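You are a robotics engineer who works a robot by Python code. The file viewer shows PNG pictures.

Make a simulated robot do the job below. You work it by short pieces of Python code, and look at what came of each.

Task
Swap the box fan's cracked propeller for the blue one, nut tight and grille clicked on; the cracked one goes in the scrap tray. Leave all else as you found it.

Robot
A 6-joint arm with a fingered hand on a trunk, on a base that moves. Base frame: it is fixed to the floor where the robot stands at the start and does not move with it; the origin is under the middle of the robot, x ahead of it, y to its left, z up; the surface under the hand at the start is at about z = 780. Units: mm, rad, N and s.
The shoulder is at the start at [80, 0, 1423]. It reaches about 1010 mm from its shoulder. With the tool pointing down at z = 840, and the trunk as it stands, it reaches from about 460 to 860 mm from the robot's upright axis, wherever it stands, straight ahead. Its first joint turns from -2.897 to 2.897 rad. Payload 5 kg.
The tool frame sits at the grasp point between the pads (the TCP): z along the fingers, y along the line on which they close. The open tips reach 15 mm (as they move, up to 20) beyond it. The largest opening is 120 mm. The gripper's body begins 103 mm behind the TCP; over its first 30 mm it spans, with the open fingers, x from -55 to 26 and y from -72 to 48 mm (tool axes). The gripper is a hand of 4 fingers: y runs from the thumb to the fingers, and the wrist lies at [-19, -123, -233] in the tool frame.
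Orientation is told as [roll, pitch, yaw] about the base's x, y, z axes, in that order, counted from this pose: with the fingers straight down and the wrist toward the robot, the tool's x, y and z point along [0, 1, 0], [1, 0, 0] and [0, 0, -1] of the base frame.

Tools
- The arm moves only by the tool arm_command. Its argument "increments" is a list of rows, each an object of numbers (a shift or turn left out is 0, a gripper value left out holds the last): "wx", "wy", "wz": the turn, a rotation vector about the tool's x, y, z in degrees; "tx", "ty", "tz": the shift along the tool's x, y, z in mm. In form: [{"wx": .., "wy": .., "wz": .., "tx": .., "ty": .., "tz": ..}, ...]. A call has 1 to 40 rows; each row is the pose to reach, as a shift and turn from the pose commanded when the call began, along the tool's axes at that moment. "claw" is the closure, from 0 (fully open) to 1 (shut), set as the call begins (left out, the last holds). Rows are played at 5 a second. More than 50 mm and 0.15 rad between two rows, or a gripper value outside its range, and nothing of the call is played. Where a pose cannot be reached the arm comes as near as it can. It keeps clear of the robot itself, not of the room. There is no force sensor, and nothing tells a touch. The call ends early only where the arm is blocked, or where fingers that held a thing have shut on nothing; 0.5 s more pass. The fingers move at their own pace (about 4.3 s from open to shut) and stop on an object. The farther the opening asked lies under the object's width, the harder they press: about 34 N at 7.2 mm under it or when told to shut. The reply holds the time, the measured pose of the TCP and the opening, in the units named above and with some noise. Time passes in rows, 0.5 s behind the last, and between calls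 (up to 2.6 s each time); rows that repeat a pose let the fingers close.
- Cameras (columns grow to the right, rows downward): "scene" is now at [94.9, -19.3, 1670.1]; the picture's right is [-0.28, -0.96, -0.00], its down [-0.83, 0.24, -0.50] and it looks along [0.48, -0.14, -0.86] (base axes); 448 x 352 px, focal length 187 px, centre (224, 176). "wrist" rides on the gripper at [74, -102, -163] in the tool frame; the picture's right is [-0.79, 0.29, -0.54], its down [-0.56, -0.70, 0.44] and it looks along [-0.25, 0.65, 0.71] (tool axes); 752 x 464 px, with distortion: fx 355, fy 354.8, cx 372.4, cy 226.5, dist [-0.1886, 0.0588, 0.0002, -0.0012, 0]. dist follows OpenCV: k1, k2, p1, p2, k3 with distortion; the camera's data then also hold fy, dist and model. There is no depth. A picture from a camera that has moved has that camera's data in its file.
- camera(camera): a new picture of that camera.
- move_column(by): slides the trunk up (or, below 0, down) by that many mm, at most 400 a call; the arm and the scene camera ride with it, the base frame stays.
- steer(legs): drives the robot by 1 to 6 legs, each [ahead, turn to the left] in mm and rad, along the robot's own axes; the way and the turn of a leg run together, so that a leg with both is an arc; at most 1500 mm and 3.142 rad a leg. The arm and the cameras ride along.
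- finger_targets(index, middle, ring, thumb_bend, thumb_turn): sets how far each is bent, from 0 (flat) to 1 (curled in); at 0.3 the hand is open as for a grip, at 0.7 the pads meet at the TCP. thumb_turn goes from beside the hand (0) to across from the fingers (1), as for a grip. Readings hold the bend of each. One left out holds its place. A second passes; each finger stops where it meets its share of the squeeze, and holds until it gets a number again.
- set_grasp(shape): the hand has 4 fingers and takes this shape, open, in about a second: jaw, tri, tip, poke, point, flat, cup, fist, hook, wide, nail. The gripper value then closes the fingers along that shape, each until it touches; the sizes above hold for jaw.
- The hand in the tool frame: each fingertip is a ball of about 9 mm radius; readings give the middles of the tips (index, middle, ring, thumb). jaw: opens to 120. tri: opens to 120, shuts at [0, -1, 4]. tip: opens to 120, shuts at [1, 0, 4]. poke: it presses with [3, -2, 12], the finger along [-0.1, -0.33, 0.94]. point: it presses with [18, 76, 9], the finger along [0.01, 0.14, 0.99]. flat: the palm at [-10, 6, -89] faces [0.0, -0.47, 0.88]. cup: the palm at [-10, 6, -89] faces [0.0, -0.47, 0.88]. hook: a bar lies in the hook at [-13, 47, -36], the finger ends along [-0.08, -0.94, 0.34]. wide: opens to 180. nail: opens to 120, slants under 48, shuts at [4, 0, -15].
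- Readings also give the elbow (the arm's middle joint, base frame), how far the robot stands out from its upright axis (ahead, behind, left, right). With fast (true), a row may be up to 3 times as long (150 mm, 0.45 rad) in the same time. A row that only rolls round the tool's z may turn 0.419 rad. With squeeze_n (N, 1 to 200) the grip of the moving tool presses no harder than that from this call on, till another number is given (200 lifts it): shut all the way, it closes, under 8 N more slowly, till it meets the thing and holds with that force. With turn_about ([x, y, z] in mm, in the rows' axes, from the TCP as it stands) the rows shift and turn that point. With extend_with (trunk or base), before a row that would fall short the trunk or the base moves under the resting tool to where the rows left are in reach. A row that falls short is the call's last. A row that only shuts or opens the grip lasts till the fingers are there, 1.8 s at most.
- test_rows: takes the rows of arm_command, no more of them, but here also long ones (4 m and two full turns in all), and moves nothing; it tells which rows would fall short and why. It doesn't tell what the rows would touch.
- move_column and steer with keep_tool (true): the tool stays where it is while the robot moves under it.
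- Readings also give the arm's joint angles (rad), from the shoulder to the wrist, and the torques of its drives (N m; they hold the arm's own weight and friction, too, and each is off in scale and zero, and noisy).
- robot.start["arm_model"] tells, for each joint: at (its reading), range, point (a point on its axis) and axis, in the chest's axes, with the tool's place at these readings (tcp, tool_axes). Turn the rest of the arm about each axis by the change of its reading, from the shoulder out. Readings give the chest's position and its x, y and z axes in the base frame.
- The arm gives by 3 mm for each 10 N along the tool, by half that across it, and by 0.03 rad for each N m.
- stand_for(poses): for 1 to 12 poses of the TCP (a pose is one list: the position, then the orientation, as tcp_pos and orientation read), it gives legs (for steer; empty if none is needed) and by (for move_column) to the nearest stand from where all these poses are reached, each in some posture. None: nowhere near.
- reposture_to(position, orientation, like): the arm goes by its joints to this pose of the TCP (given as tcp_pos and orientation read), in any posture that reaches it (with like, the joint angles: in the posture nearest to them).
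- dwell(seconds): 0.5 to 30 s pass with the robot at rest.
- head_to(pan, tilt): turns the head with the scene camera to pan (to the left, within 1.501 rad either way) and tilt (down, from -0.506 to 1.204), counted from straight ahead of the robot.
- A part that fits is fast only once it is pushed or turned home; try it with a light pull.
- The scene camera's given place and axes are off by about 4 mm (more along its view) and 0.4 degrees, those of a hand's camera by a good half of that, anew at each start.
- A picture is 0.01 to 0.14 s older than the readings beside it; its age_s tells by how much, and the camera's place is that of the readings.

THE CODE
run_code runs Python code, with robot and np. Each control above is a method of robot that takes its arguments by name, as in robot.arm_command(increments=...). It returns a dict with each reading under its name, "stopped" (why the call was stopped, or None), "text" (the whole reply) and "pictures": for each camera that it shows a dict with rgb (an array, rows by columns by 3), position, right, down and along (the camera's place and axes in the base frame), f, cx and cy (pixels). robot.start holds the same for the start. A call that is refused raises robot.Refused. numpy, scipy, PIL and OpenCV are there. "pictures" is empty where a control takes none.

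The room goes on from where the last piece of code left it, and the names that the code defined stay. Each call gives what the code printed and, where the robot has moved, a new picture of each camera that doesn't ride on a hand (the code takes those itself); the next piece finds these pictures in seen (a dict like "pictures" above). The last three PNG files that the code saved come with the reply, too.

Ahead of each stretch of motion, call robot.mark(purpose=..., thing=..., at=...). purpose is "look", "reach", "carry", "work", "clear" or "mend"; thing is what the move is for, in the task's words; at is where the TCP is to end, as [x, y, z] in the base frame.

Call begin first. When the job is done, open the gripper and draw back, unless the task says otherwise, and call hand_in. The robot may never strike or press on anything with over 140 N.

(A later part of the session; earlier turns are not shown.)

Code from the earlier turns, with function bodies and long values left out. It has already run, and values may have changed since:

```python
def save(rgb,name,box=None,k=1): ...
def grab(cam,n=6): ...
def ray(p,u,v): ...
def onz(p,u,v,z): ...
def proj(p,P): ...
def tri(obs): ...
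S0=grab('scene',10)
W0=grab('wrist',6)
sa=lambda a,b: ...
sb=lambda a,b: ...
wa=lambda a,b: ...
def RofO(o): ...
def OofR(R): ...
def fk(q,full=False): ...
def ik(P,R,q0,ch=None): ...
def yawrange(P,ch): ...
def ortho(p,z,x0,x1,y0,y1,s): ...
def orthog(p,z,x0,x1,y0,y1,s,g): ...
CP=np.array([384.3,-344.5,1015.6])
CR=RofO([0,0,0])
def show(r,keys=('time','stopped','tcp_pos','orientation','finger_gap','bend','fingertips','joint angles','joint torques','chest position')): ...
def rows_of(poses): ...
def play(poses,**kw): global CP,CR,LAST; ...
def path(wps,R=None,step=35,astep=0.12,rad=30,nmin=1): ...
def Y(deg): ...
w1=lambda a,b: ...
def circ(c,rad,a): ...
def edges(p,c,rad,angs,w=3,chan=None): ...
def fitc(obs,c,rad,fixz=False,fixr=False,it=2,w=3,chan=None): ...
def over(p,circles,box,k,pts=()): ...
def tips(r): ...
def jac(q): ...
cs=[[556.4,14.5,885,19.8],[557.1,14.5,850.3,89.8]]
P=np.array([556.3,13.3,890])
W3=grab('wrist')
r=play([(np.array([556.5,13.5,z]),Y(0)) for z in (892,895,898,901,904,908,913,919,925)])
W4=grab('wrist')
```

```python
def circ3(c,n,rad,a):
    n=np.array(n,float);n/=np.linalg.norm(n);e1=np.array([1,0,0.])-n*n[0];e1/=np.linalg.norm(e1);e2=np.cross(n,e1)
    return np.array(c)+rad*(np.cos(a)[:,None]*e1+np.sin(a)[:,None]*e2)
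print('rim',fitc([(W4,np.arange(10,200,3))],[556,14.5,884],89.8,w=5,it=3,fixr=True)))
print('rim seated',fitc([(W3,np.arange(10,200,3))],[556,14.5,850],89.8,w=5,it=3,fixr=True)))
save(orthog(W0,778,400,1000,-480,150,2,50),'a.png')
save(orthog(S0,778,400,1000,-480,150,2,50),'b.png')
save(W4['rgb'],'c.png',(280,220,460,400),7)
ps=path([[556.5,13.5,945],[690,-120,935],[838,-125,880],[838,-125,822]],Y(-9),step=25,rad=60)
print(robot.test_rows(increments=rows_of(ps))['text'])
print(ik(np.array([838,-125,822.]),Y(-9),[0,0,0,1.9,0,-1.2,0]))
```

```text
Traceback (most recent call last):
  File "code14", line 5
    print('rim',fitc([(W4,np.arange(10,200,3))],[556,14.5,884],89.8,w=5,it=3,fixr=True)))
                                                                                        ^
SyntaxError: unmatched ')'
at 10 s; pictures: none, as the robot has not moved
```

```python
print('rim',fitc([(W4,np.arange(10,200,3))],[556,14.5,884],89.8,w=5,it=3,fixr=True))
print('rim seated',fitc([(W3,np.arange(10,200,3))],[556,14.5,850],89.8,w=5,it=3,fixr=True))
save(orthog(W0,778,400,1000,-480,150,2,50),'a.png')
save(orthog(S0,778,400,1000,-480,150,2,50),'b.png')
save(W4['rgb'],'c.png',(280,220,460,400),7)
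ps=path([[556.5,13.5,945],[690,-120,935],[838,-125,880],[838,-125,822]],Y(-9),step=25,rad=60)
print(robot.test_rows(increments=rows_of(ps))['text'])
print(ik(np.array([838,-125,822.]),Y(-9),[0,0,0,1.9,0,-1.2,0]))
```

```text
rim (array([554.75,  13.3 , 882.98,  89.8 ]), np.float64(0.12), 57)
rim seated (array([556.29,  13.82, 850.98,  89.8 ]), np.float64(0.09), 57)
every row is in reach
fingertips at the last pose, as now bent (base frame): [[863.0, -117.0, 816.0], [862.0, -140.0, 816.0], [829.0, -156.0, 899.0], [815.0, -121.0, 818.0]]
(array([ 0.19,  0.84,  0.  ,  0.47,  0.04, -0.66, -0.06]), np.float64(1.9596741067501027e-13))
at 10 s; pictures: scene, a.png, b.png, c.png
```

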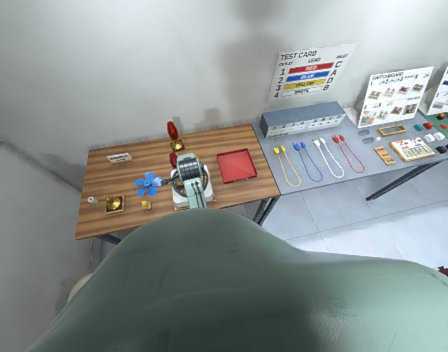

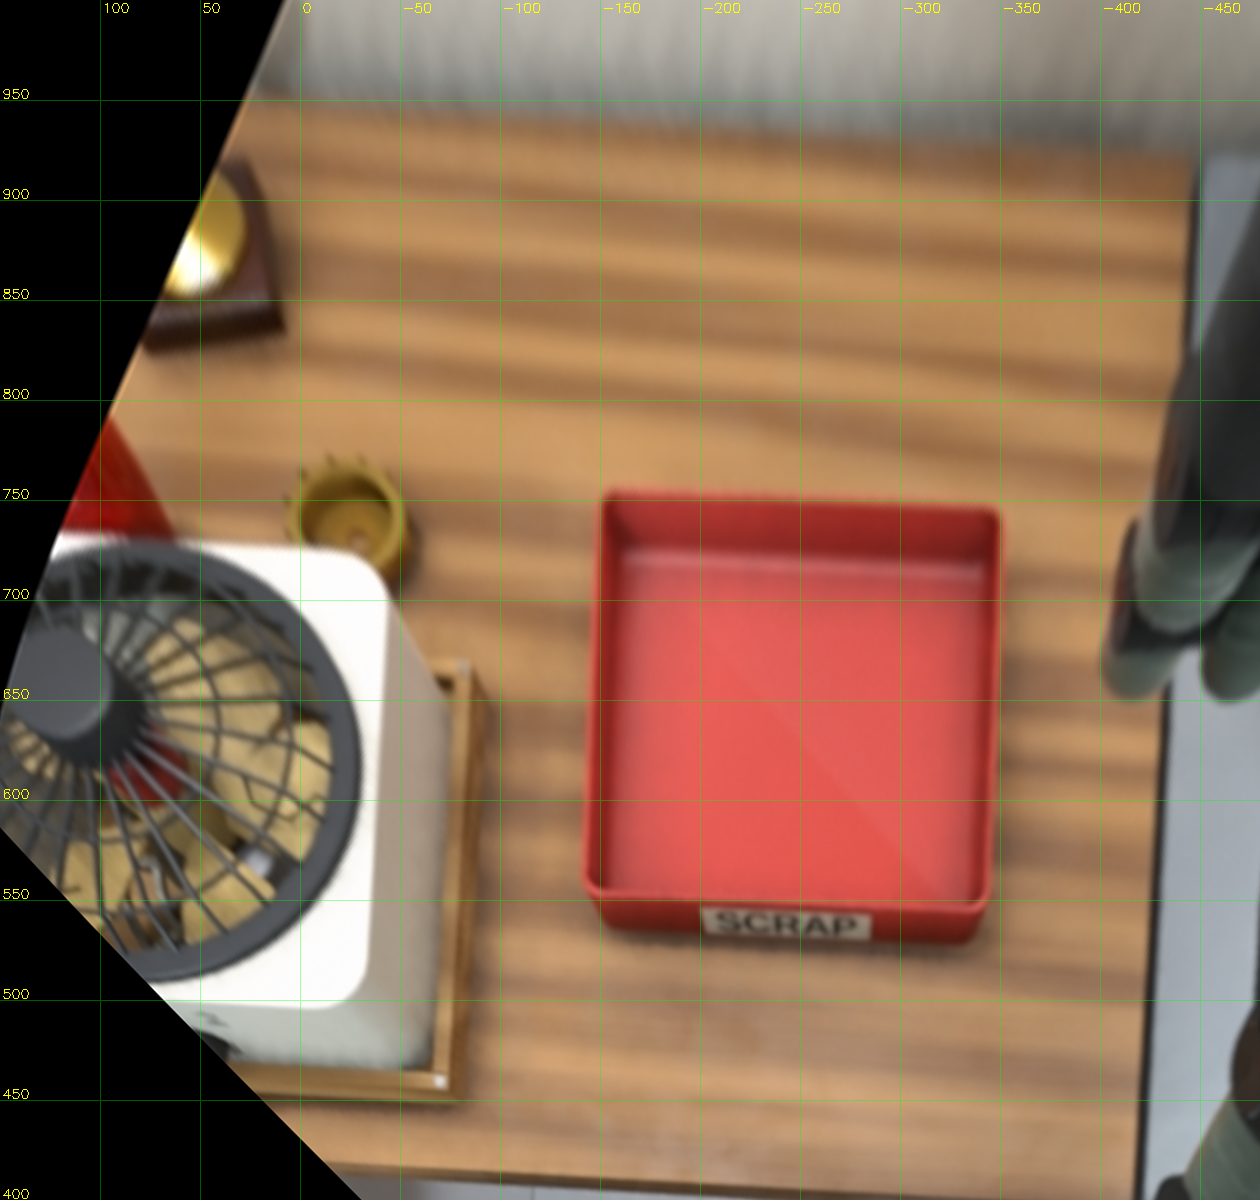

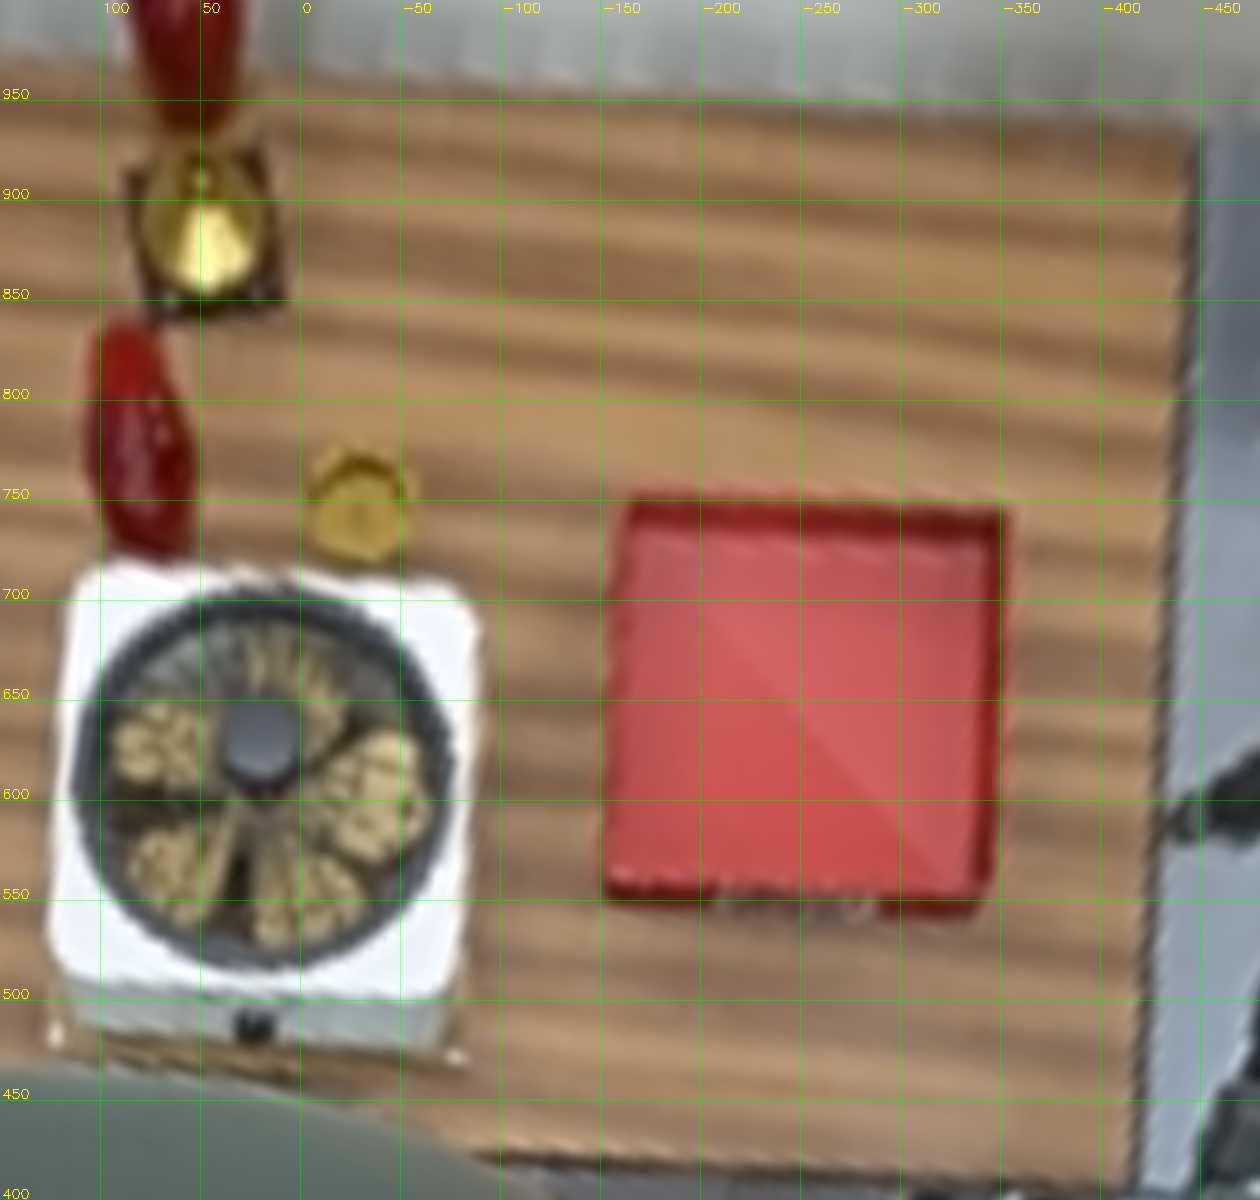

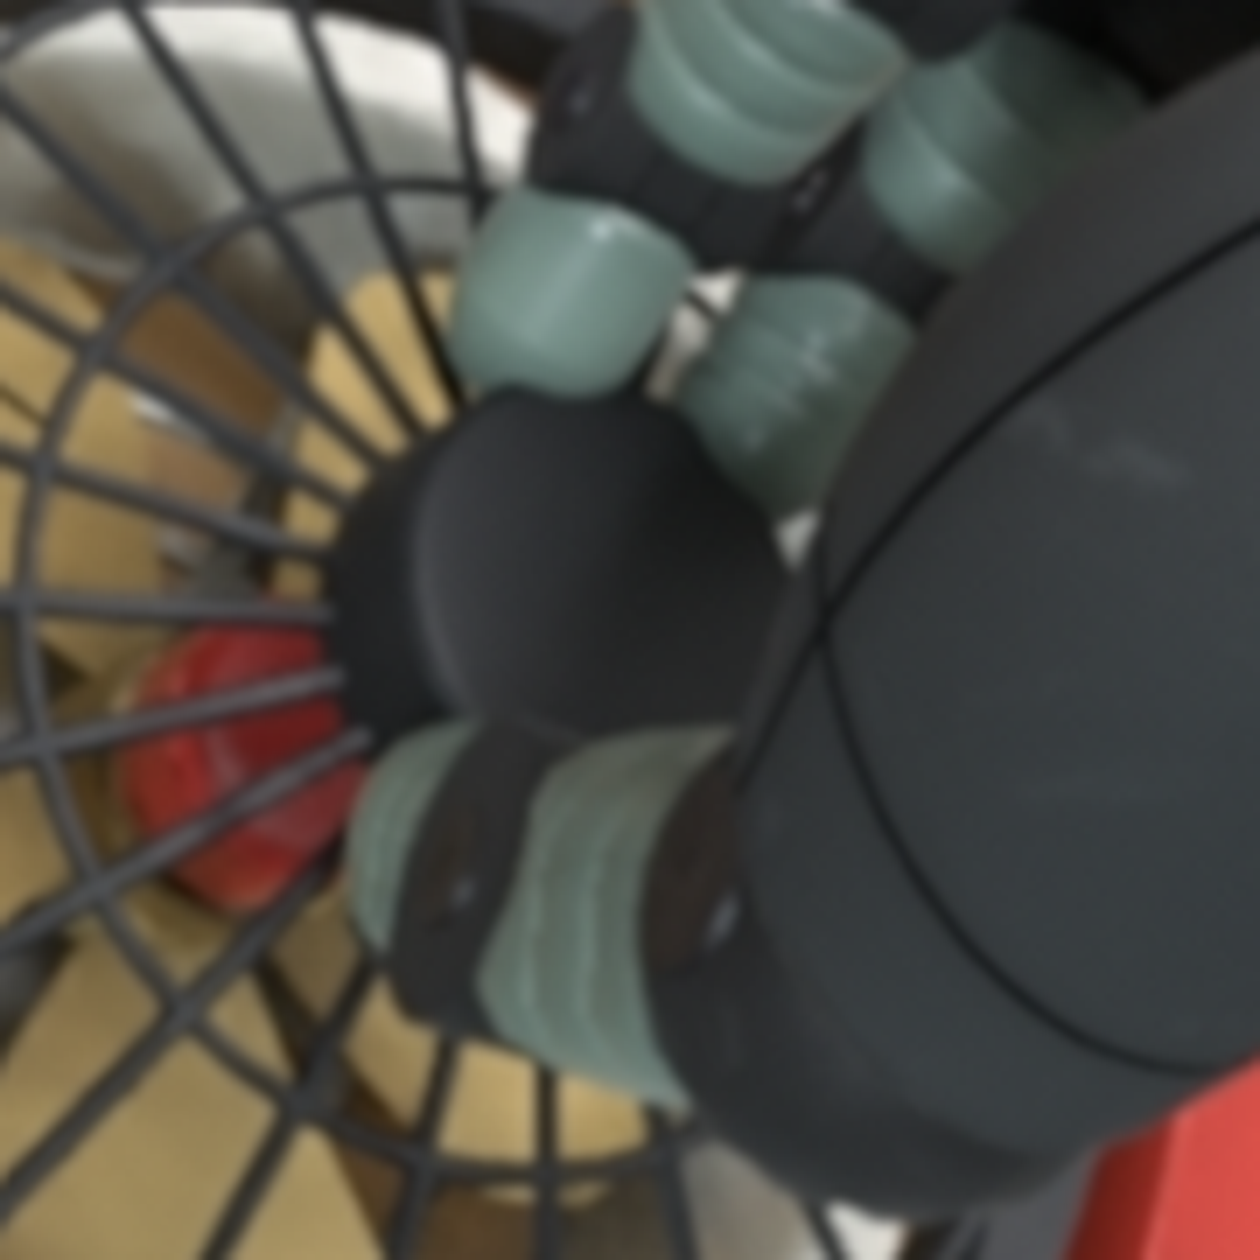

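```python
robot.mark(purpose='carry',thing='grille',at=[832,-120,828])
r=play(path([[556.5,13.5,942],[690,-100,935],[832,-120,895],[832,-120,845]],Y(-9),step=28,rad=50));show(r)
W5=grab('wrist');save(W5['rgb'],'w.png',None,2)
S5=grab('scene');save(S5['rgb'],'a.png',(150,100,290,200),9)
print('rim',fitc([(W5,np.arange(10,190,3))],np.array(r['tcp_pos'])+[-1.3,-1.3,-41],89.8,w=5,it=3,fixr=True))
```

```text
time : 13.7
stopped : None
tcp_pos : [832.4, -119.9, 845.0]
orientation : [0.002, 0.002, -0.157]
finger_gap : 27.1
bend : [0.61, 0.59, 1.0, 0.6, 1.0]
fingertips : [[12.1, 22.4, 3.7], [-10.5, 26.0, 4.7], [-32.8, -5.3, -78.1], [-0.1, -22.3, 2.6]]
joint angles : [0.188, 0.747, 0.0, 0.724, 0.026, -0.827, -0.042]
joint torques : [0.12, 28.34, -0.45, 10.21, 0.1, 1.47, 0.08]
chest position : [0.4, -0.2, 1423.4]
rim (array([ 829.74, -121.55,  800.91,   89.8 ]), np.float64(0.15), 54)
at 14 s; pictures: scene, w.png, a.png
```

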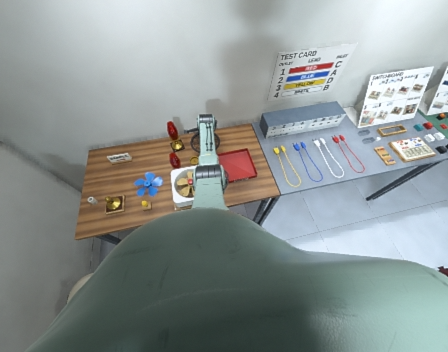

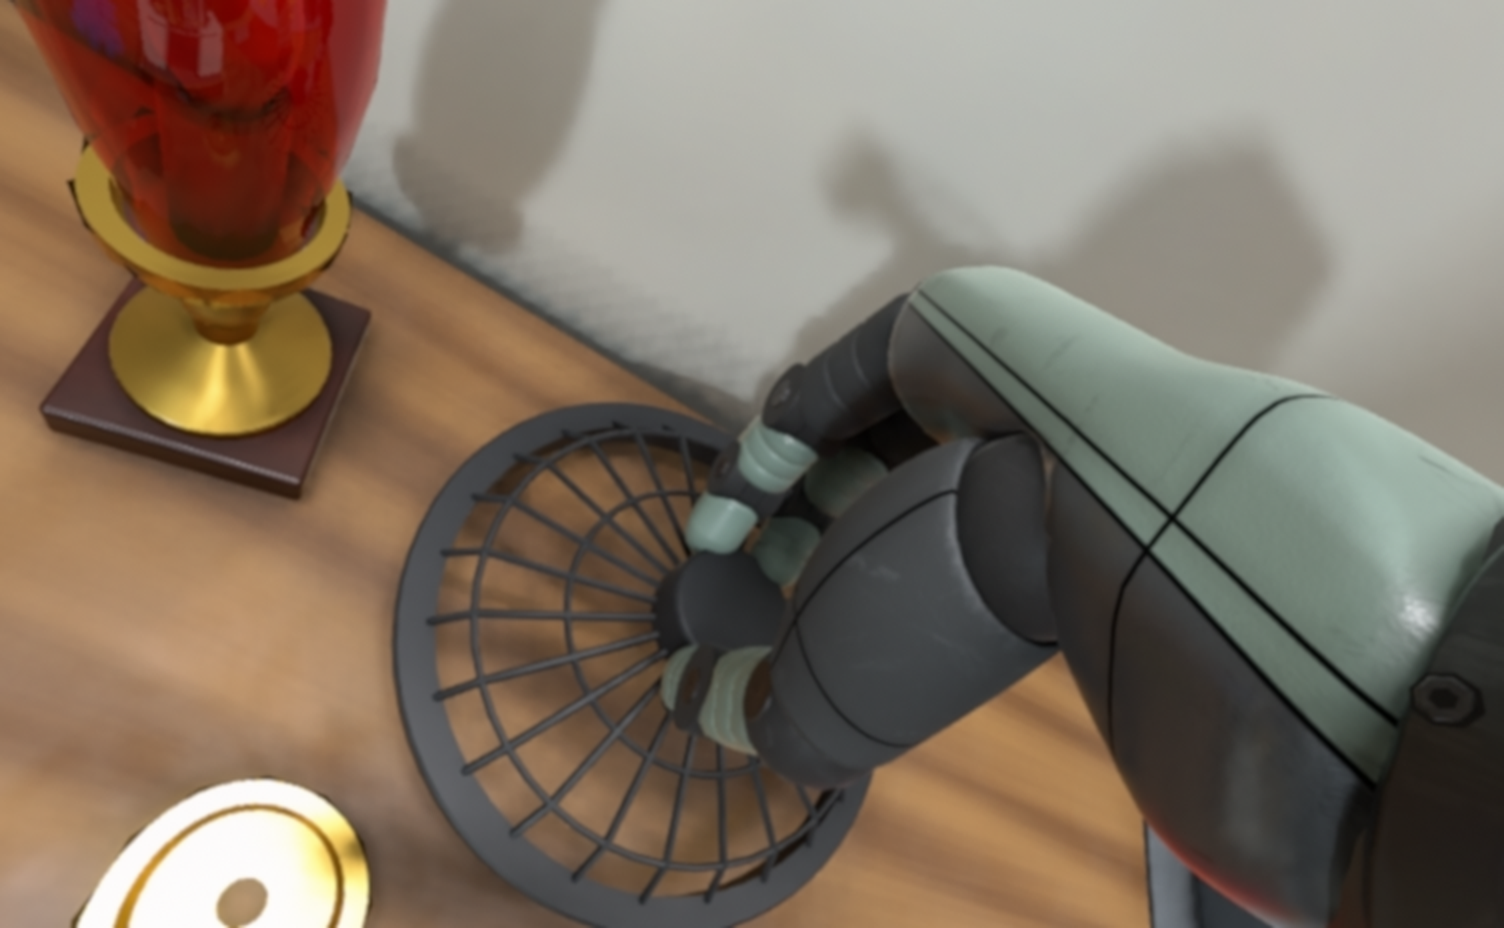

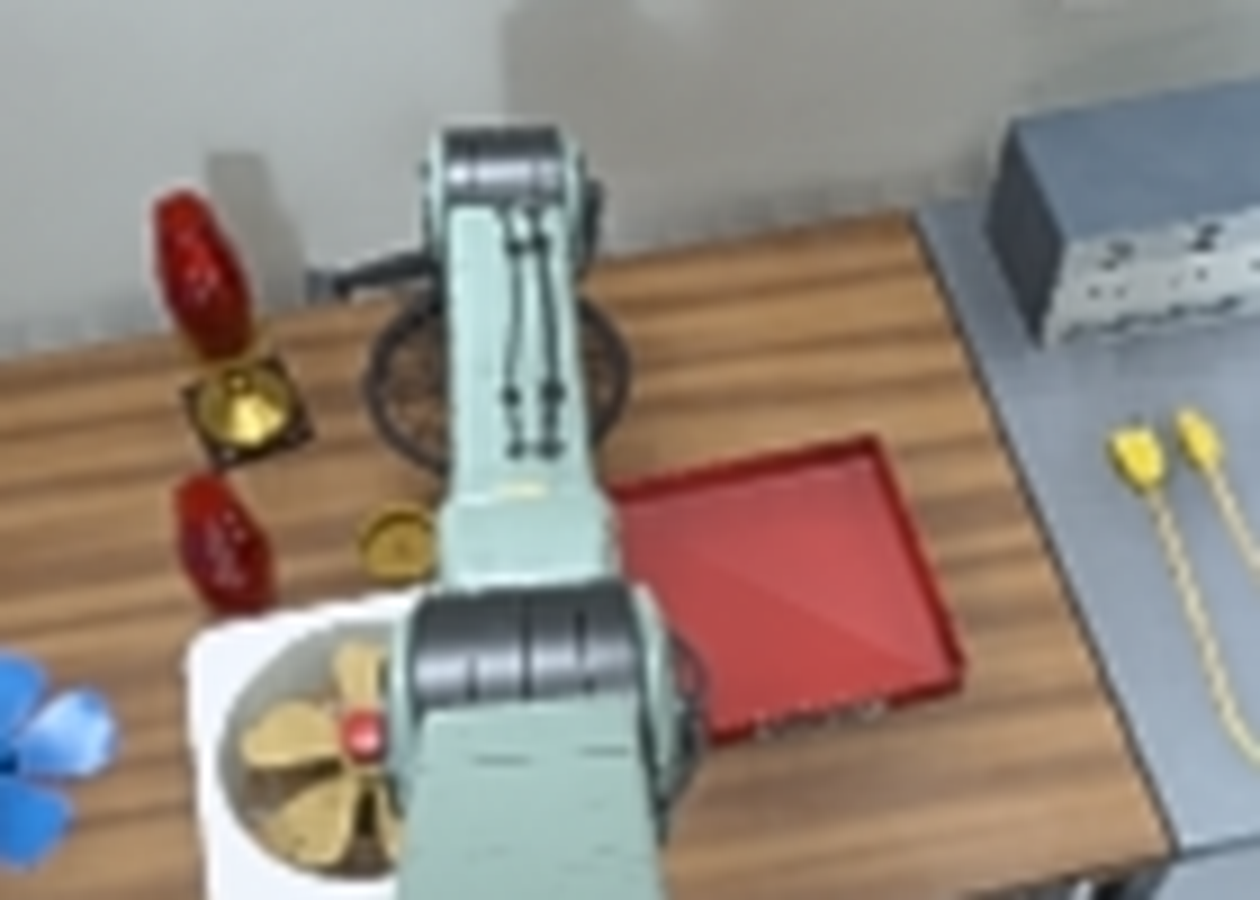

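```python
w5=lambda a,b:(W5,a/2-.5,b/2-.5)
print('gold',tri([w1(706,514),wa(1188,338),w5(242,902)]))
print('lamp base corner',tri([w1(713,378),wa(1315,130),w5(299,498)]))
r=play([(np.array([833,-120,z]),Y(-9)) for z in (839,833,829,826)]);show(r)
W6=grab('wrist');save(W6['rgb'],'w.png',None,2)
print('rim',fitc([(W6,np.arange(10,190,3))],np.array(r['tcp_pos'])+[-1.3,-1.3,-41],89.8,w=5,it=3,fixr=True))
```

```text
gold (array([725.99, -30.47, 781.4 ]), [array([0.1, 0.6]), array([ 0.1, -0.2]), array([-0.6, -1.1])])
lamp base corner (array([831.27,   5.89, 783.17]), [array([0.5, 1.2]), array([-0.2,  0. ]), array([-1.1, -2.9])])
time : 15.0
stopped : None
tcp_pos : [834.0, -118.1, 827.0]
orientation : [0.002, -0.002, -0.156]
finger_gap : 28.7
bend : [0.61, 0.59, 1.0, 0.6, 1.0]
fingertips : [[10.8, 22.9, 4.3], [-10.9, 25.4, 5.0], [-32.8, -5.3, -78.1], [-0.7, -23.8, 2.5]]
joint angles : [0.187, 0.78, 0.0, 0.602, 0.028, -0.737, -0.044]
joint torques : [0.73, 26.81, -0.52, 8.82, 0.05, 1.13, 0.07]
chest position : [-0.8, -0.5, 1424.1]
rim (array([ 833.27, -119.9 ,  784.99,   89.8 ]), np.float64(0.17), 55)
at 15 s; pictures: scene, w.png
```

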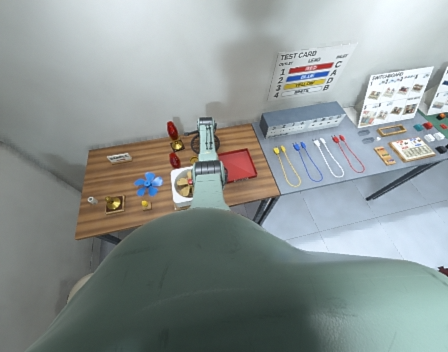

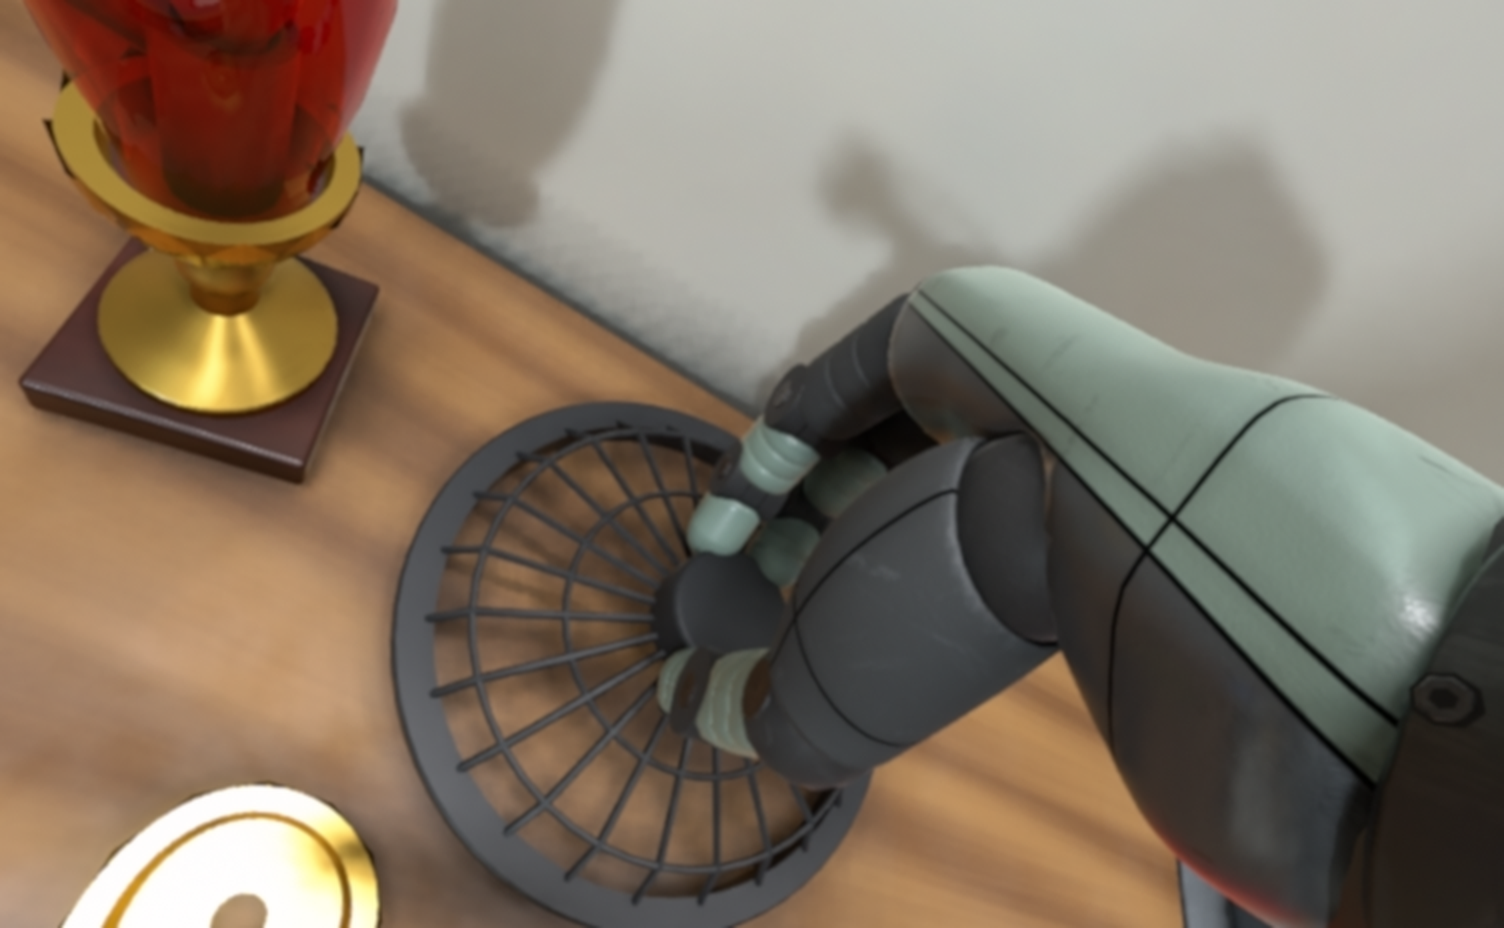

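```python
robot.mark(purpose='clear',thing='grille',at=[833,-120,916])
r=play([(CP.copy(),CR)],claw=0.5);show(r,('time','tcp_pos','finger_gap','joint torques'))
W7=grab('wrist')
print('rim',fitc([(W7,np.arange(10,190,3))],[833,-120,785],89.8,w=5,it=3,fixr=True))
r=robot.move_column(by=90);show(r)
W8=grab('wrist');save(W8['rgb'],'a.png',None,2)
print('rim',fitc([(W8,np.arange(10,190,3))],[833,-120,785],89.8,w=5,it=3,fixr=True))
CP=CP+[0,0,90];print(CP)
if np.linalg.norm(CP-r['tcp_pos'])<5:
    robot.mark(purpose='reach',thing='nut',at=[556,14,862])
    r=play(path([[690,-85,935],[556,13.5,925],[556,13.5,905]],Y(0),step=35,rad=40));show(r)
    W9=grab('wrist');save(W9['rgb'],'w.png',None,2);save(W9['rgb'],'b.png',(260,240,420,400),8)
```

```text
time : 16.7
tcp_pos : [832.6, -119.3, 824.7]
finger_gap : 62.0
joint torques : [0.42, 29.57, -0.29, 9.64, 0.18, 1.41, 0.02]
rim (array([ 833.14, -120.84,  784.36,   89.8 ]), np.float64(0.19), 55)
time : 18.3
stopped : None
tcp_pos : [833.1, -118.4, 915.2]
orientation : [0.002, 0.001, -0.158]
finger_gap : 61.8
bend : [0.5, 0.5, 0.95, 0.49, 1.0]
fingertips : [[10.9, 39.0, 5.2], [-11.0, 39.5, 4.8], [-33.0, -9.6, -66.2], [-0.1, -40.1, 3.8]]
joint angles : [0.187, 0.782, 0.0, 0.593, 0.028, -0.733, -0.044]
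joint torques : [0.46, 28.53, -0.39, 9.81, 0.18, 1.4, 0.08]
chest position : [1.3, -0.2, 1512.4]
rim (array([ 831.69, -119.37,  785.05,   89.8 ]), np.float64(0.1), 60)
[ 833. -120.  916.]
time : 21.0
stopped : None
tcp_pos : [556.4, 14.7, 903.3]
orientation : [-0.006, 0.0, 0.001]
finger_gap : 61.3
bend : [0.5, 0.5, 0.95, 0.49, 1.0]
fingertips : [[10.9, 39.0, 5.2], [-11.0, 39.5, 4.8], [-32.5, -8.3, -66.8], [-0.1, -40.1, 3.8]]
joint angles : [0.01, -0.065, 0.0, 1.843, 0.003, -1.131, -0.016]
joint torques : [0.78, 11.07, -0.42, 10.4, 0.21, 1.39, -0.01]
chest position : [1.7, -0.4, 1512.4]
at 21 s; pictures: scene, a.png, w.png, b.png
```

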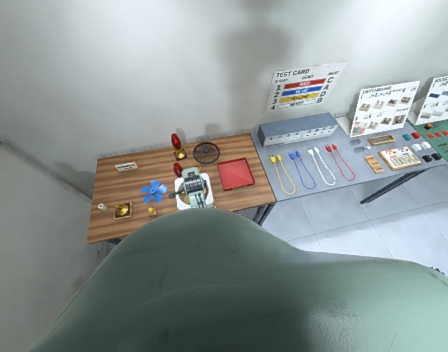

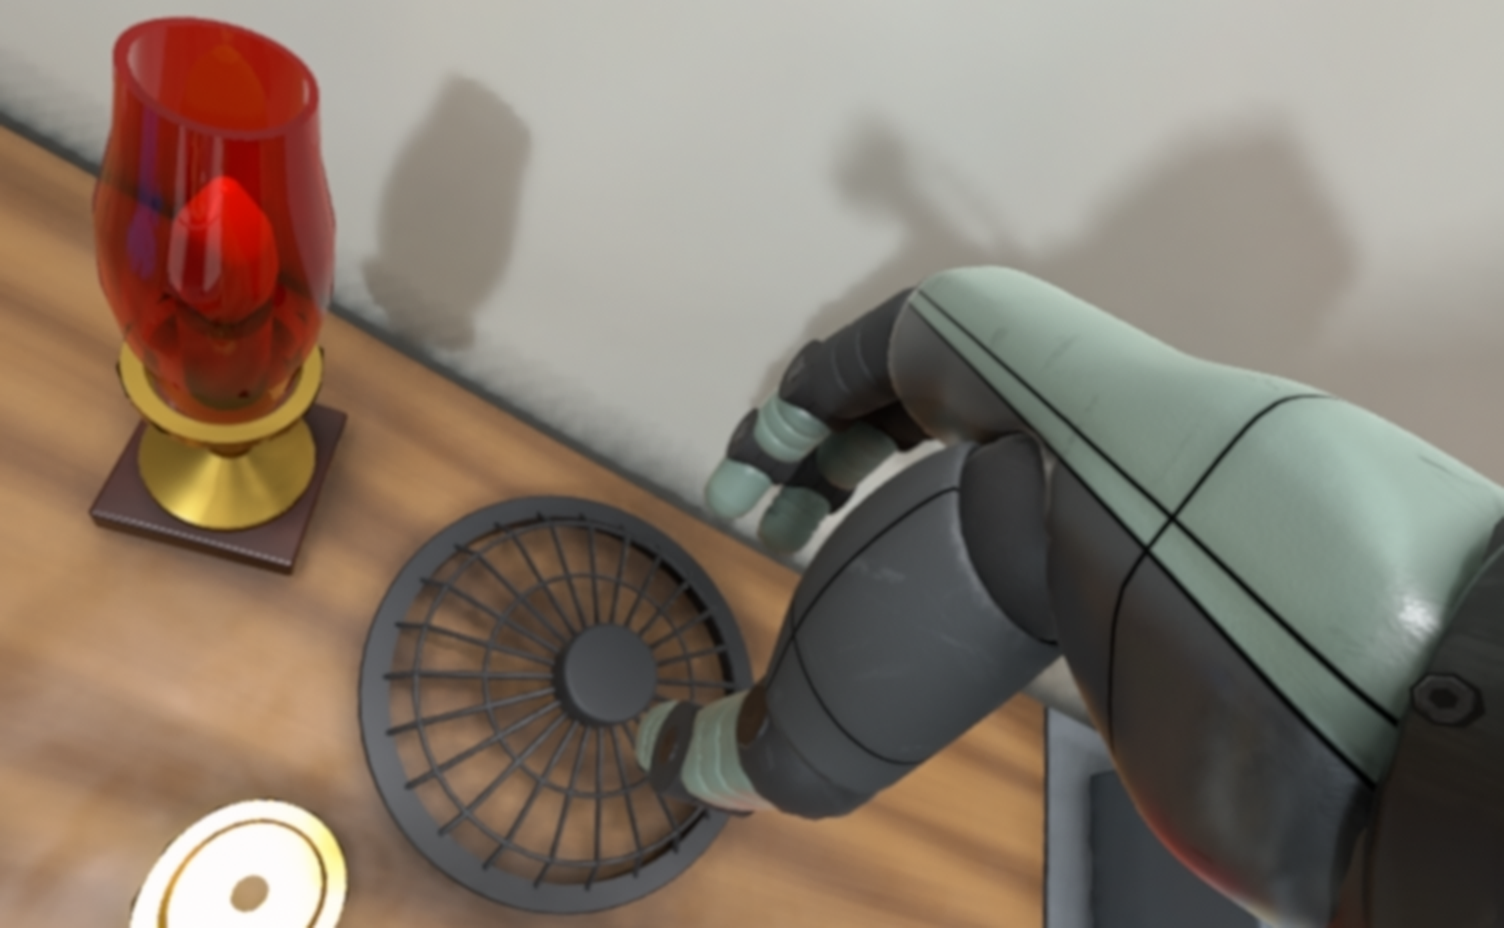

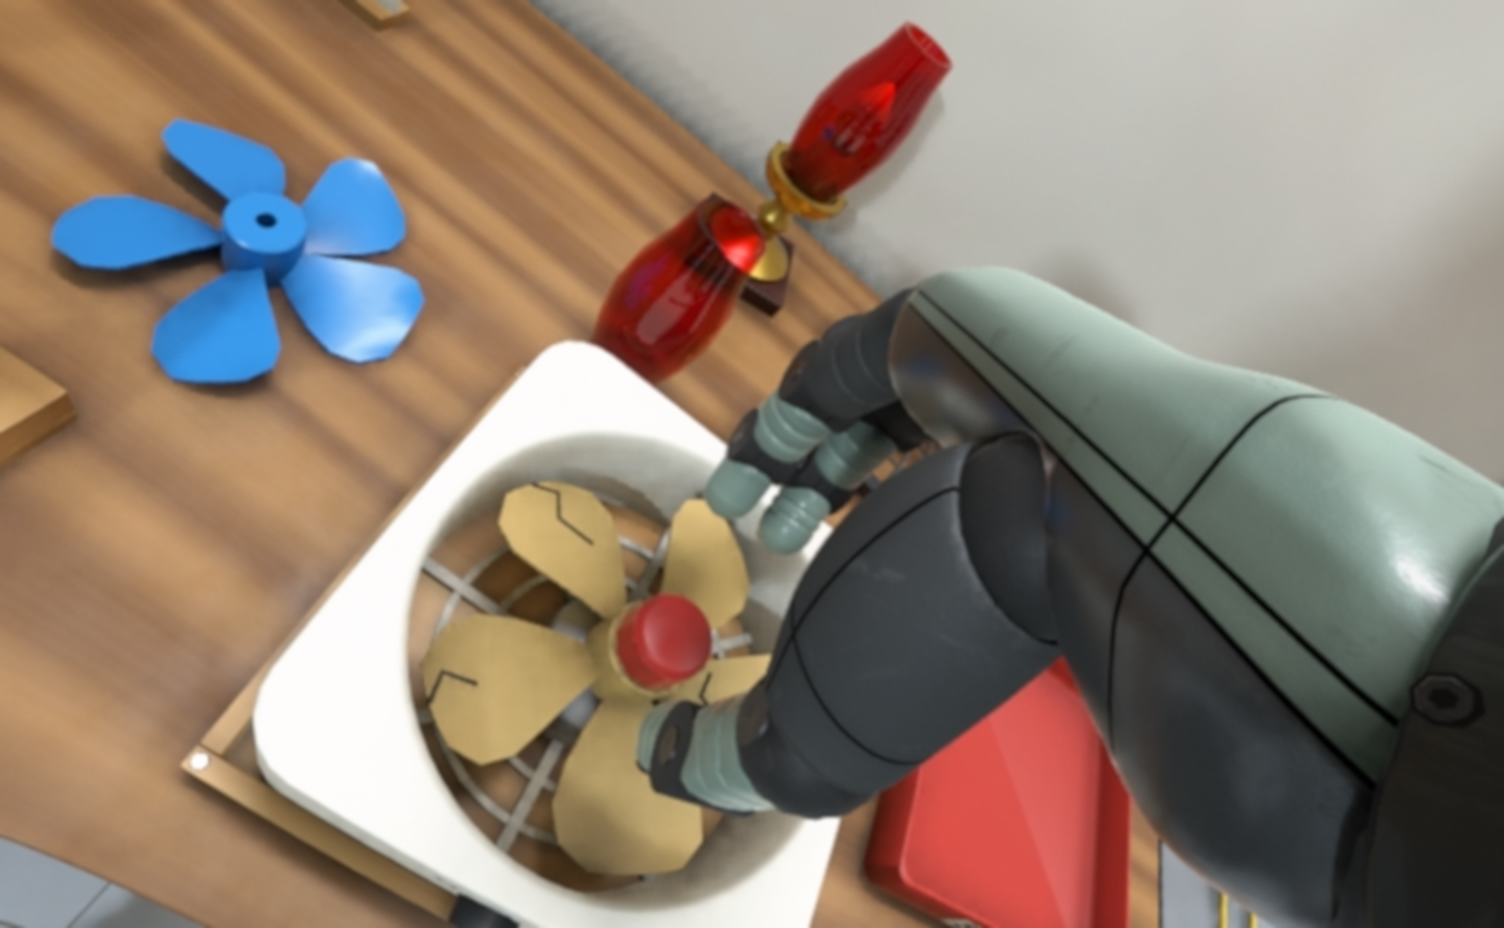

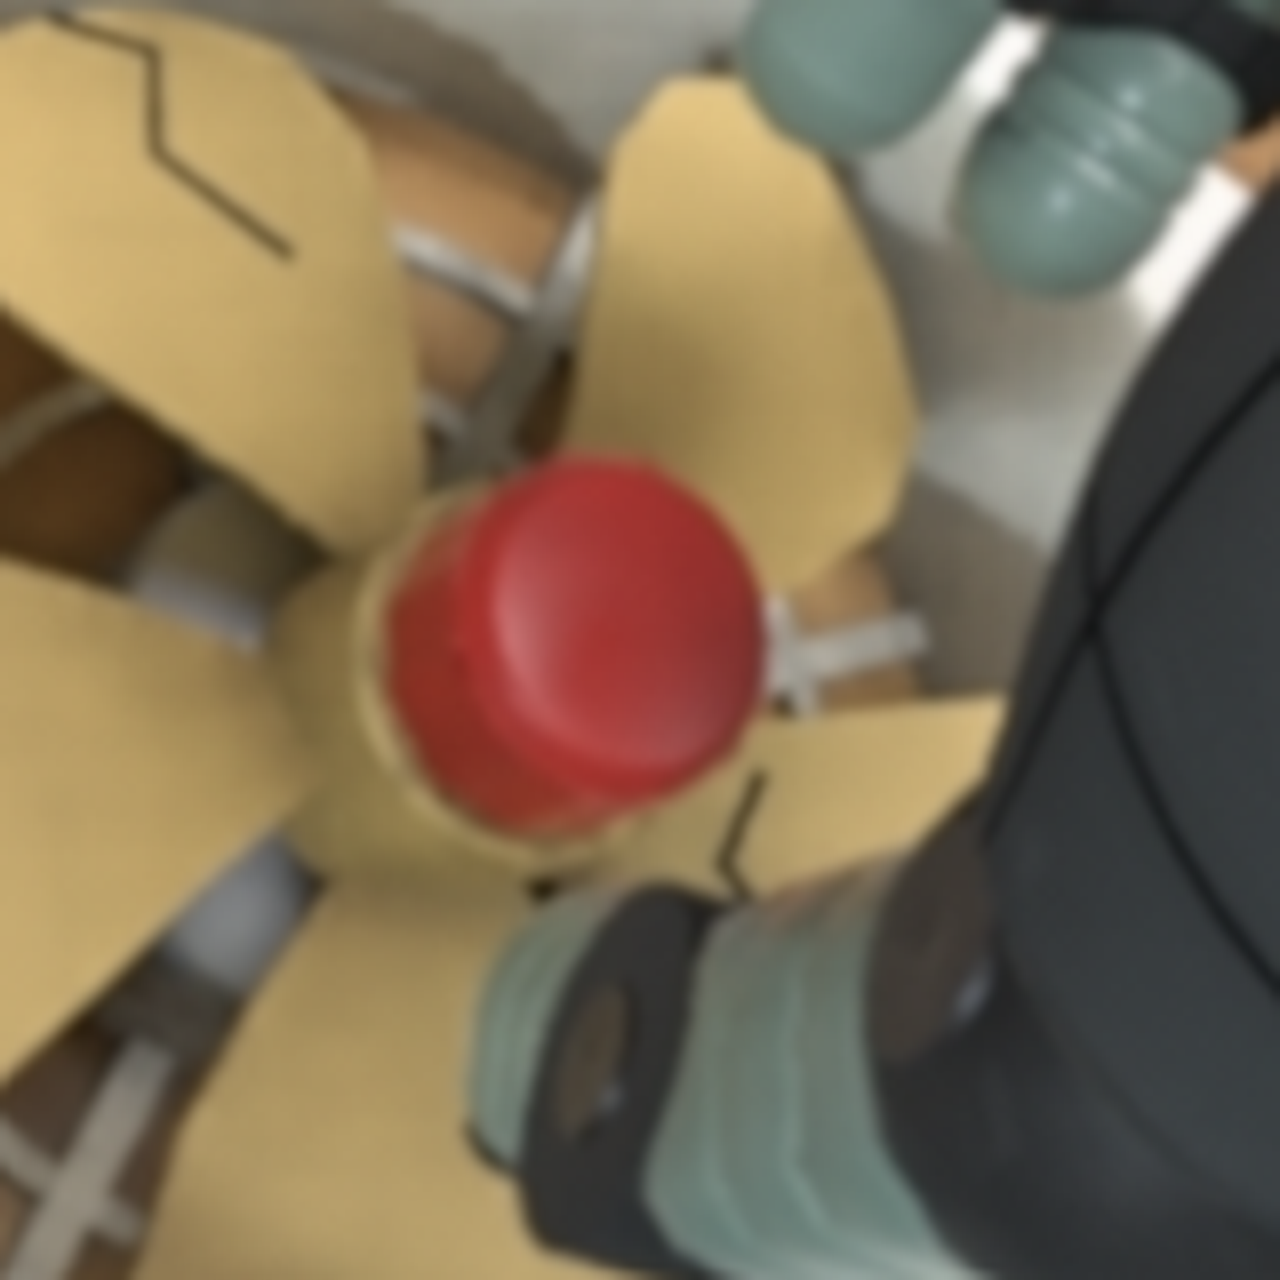

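```python
def onaxis(p,u,v,xy):
    d=ray(p,u,v);t=(np.array(xy)-p['position'][:2])@d[:2]/(d[:2]@d[:2]);return p['position']+t*d
b9=lambda a,b:(W9,260+a/8-.5,240+b/8-.5)
C=np.array([556.4,14.2])
print('nut top',onaxis(*b9(625,620),C))
print('opening',fitc([(W9,np.r_[np.arange(10,260,3)])],[556.4,14.2,848],82,w=5,it=3,fixz=True))
for z in (846,850):
    print('nut bottom',fitc([(W9,np.arange(60,230,4))],[556.4,14.2,z],15.5,w=3,it=3,fixz=True,chan=[.5,-1,.5]))
print('nut bottom 2v',fitc([(W9,np.arange(60,230,4)),(W0,np.arange(150,300,4))],[556.4,14.2,848],15.5,w=3,it=3,chan=[1,-1,0]))
print('nut top',fitc([(W9,np.arange(-120,50,4))],[556.4,14.2,866],14.5,w=3,it=3,fixz=True))
cs=[[*C,868,13.5],[*C,863,15.5],[*C,848,15.5],[*C,847,17],[*C,822,17]]
save(over(W9,cs,(280,280,380,370),12),'a.png');save(over(W0,cs,(40,10,130,100),12),'b.png')
CH=np.array(r['chest position'])
for z in (855,865,880,900):print(z,yawrange([556.4,14.2,z],CH))
for sg in (1,-1):
    ps=[(np.array([556.4,14.2,862]),Y(sg*a)) for a in range(0,171,10)]
    print(robot.test_rows(increments=rows_of(ps))['text'])
```

```text
nut top [555.51  12.97 861.26]
opening (array([554.88,  12.83, 848.  ,  82.63]), np.float64(0.33), 81)
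nut bottom (array([555.36,  12.91, 846.  ,  14.76]), np.float64(0.14), 43)
nut bottom (array([553.47,  14.28, 850.  ,  14.48]), np.float64(0.11), 43)
nut bottom 2v (array([554.48,  13.63, 848.93,  14.79]), np.float64(0.22), 73)
nut top (array([552.64,  14.93, 866.  ,  13.82]), np.float64(0.11), 43)
855 [170, -165]
865 [170, -135]
880 [150, -120]
900 [125, -110]
every row is in reach
fingertips at the last pose, as now bent (base frame): [[516.0, 11.0, 856.0], [520.0, 33.0, 856.0], [570.0, 46.0, 927.0], [596.0, 8.0, 857.0]]
every row is in reach
fingertips at the last pose, as now bent (base frame): [[520.0, -2.0, 856.0], [516.0, 19.0, 856.0], [559.0, 49.0, 927.0], [596.0, 22.0, 857.0]]
at 21 s; pictures: scene, a.png, b.png
```

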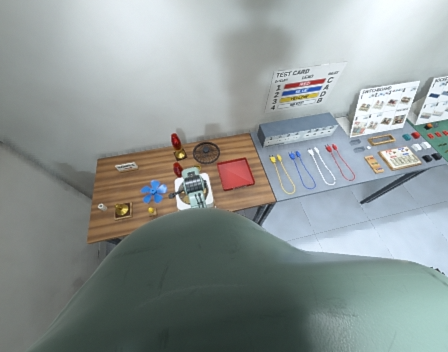

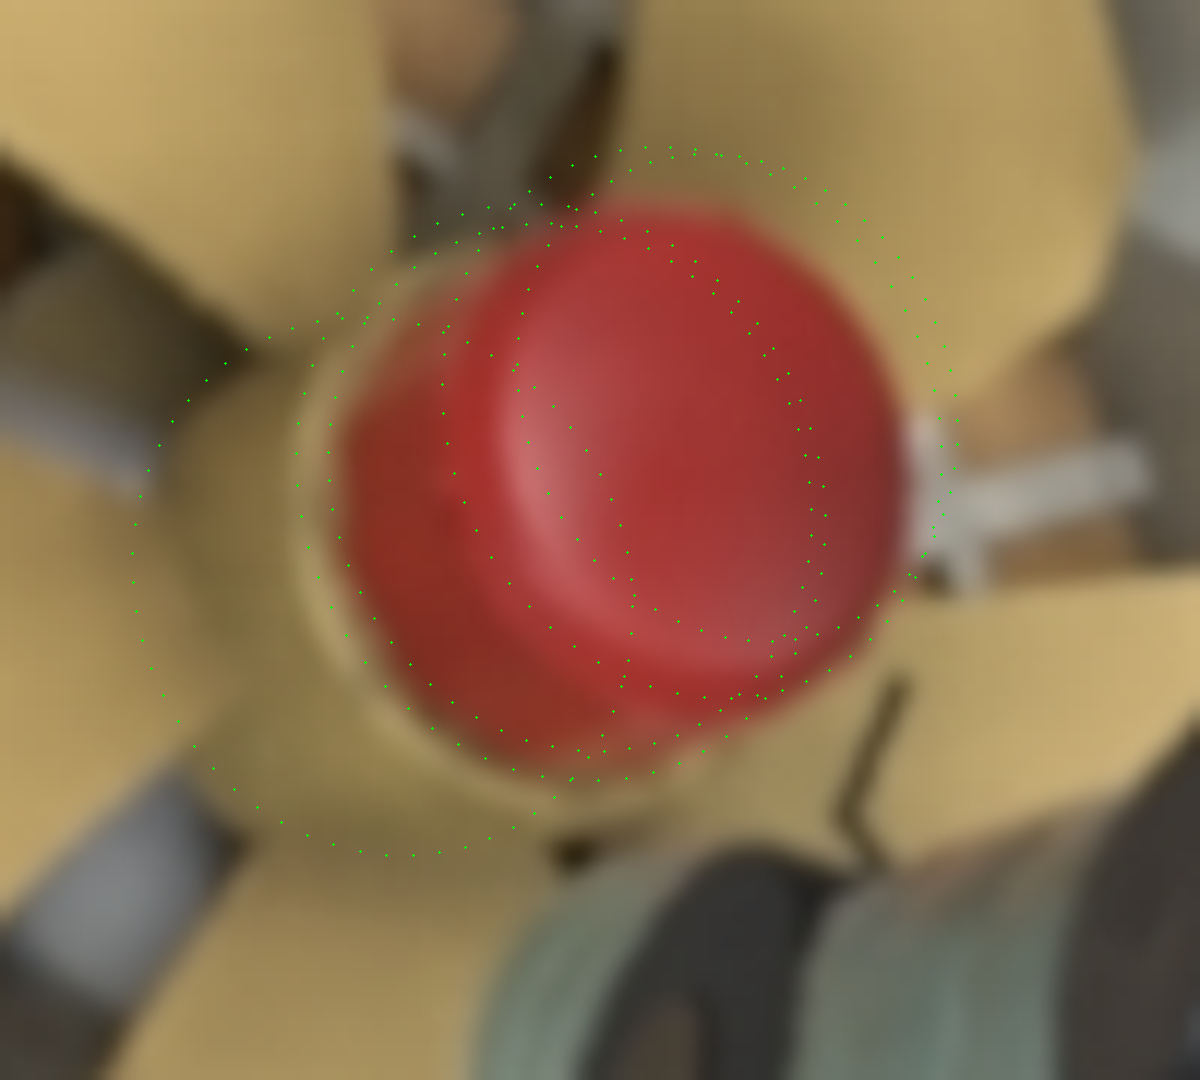

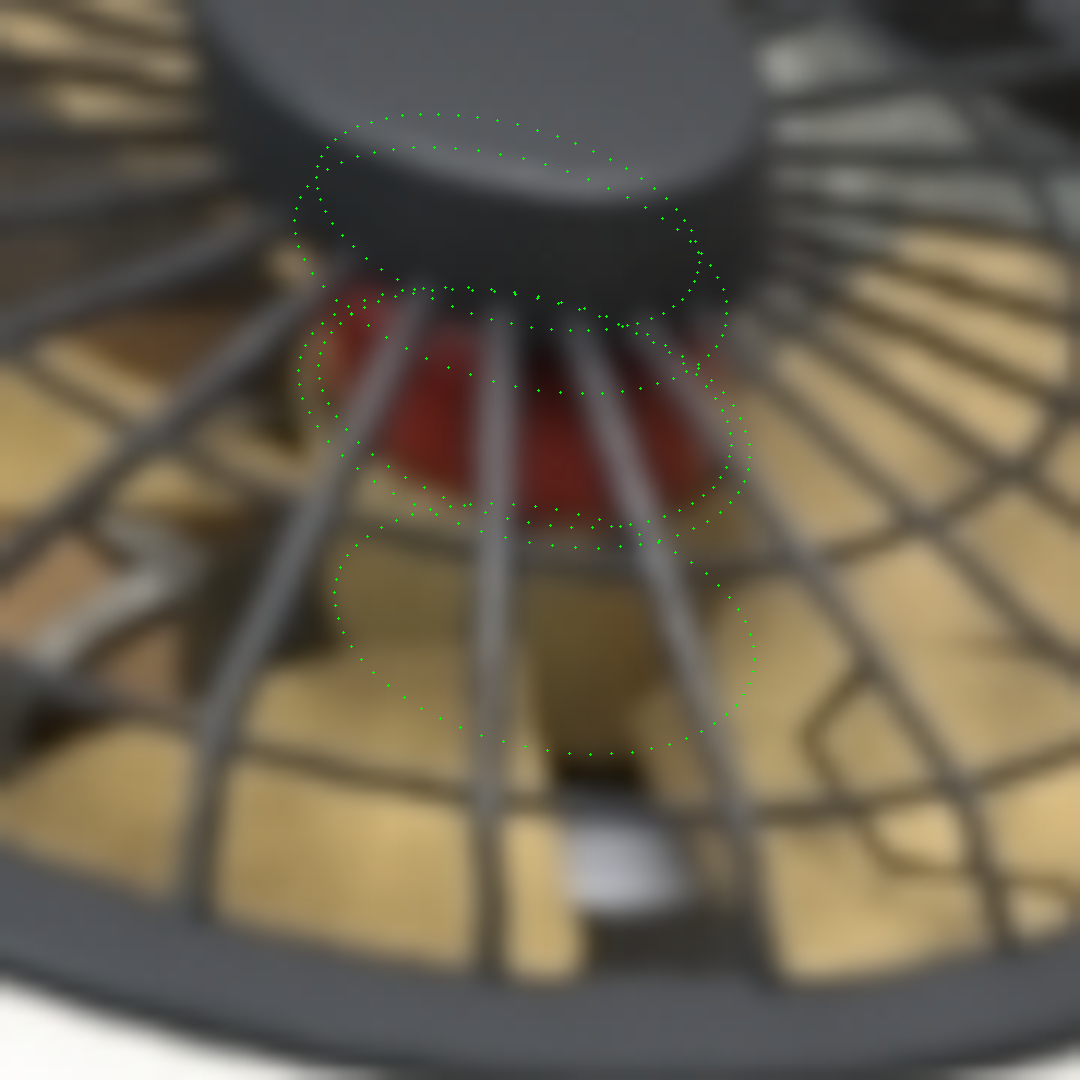

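```python
def ease(n):
    v=np.r_[.35,.7,np.ones(max(n-4,0)),.7,.35];return np.cumsum(v)/v.sum()
robot.mark(purpose='reach',thing='nut',at=[556,13.8,864])
f=ease(22)
ps=[(np.array([556,13.7,905-41*np.sin(min(1,x/.7)*np.pi/2)]),Y(-150*x)) for x in f]
r=play(ps,claw=0.6);show(r)
W10=grab('wrist');save(W10['rgb'],'w.png',None,2)
cs=[[*C,863,13],[*C,860,15],[*C,847,15],[*C,846,17],[*C,848,82.6]]
save(over(W10,cs,(280,220,460,400),7,tips(r)),'a.png')
```

```text
time : 25.9
stopped : None
tcp_pos : [556.1, 15.2, 862.9]
orientation : [0.0, -0.003, -2.617]
finger_gap : 47.8
bend : [0.54, 0.54, 0.95, 0.54, 1.0]
fingertips : [[11.1, 32.5, 4.1], [-11.4, 33.4, 4.1], [-32.9, -7.8, -65.0], [0.0, -34.4, 4.0]]
joint angles : [-0.161, 0.571, 0.0, 0.829, -0.239, -2.005, 2.744]
joint torques : [1.03, 22.22, -0.43, 6.98, -0.57, -1.29, 0.02]
chest position : [1.2, 0.1, 1512.4]
at 26 s; pictures: scene, w.png, a.png
```

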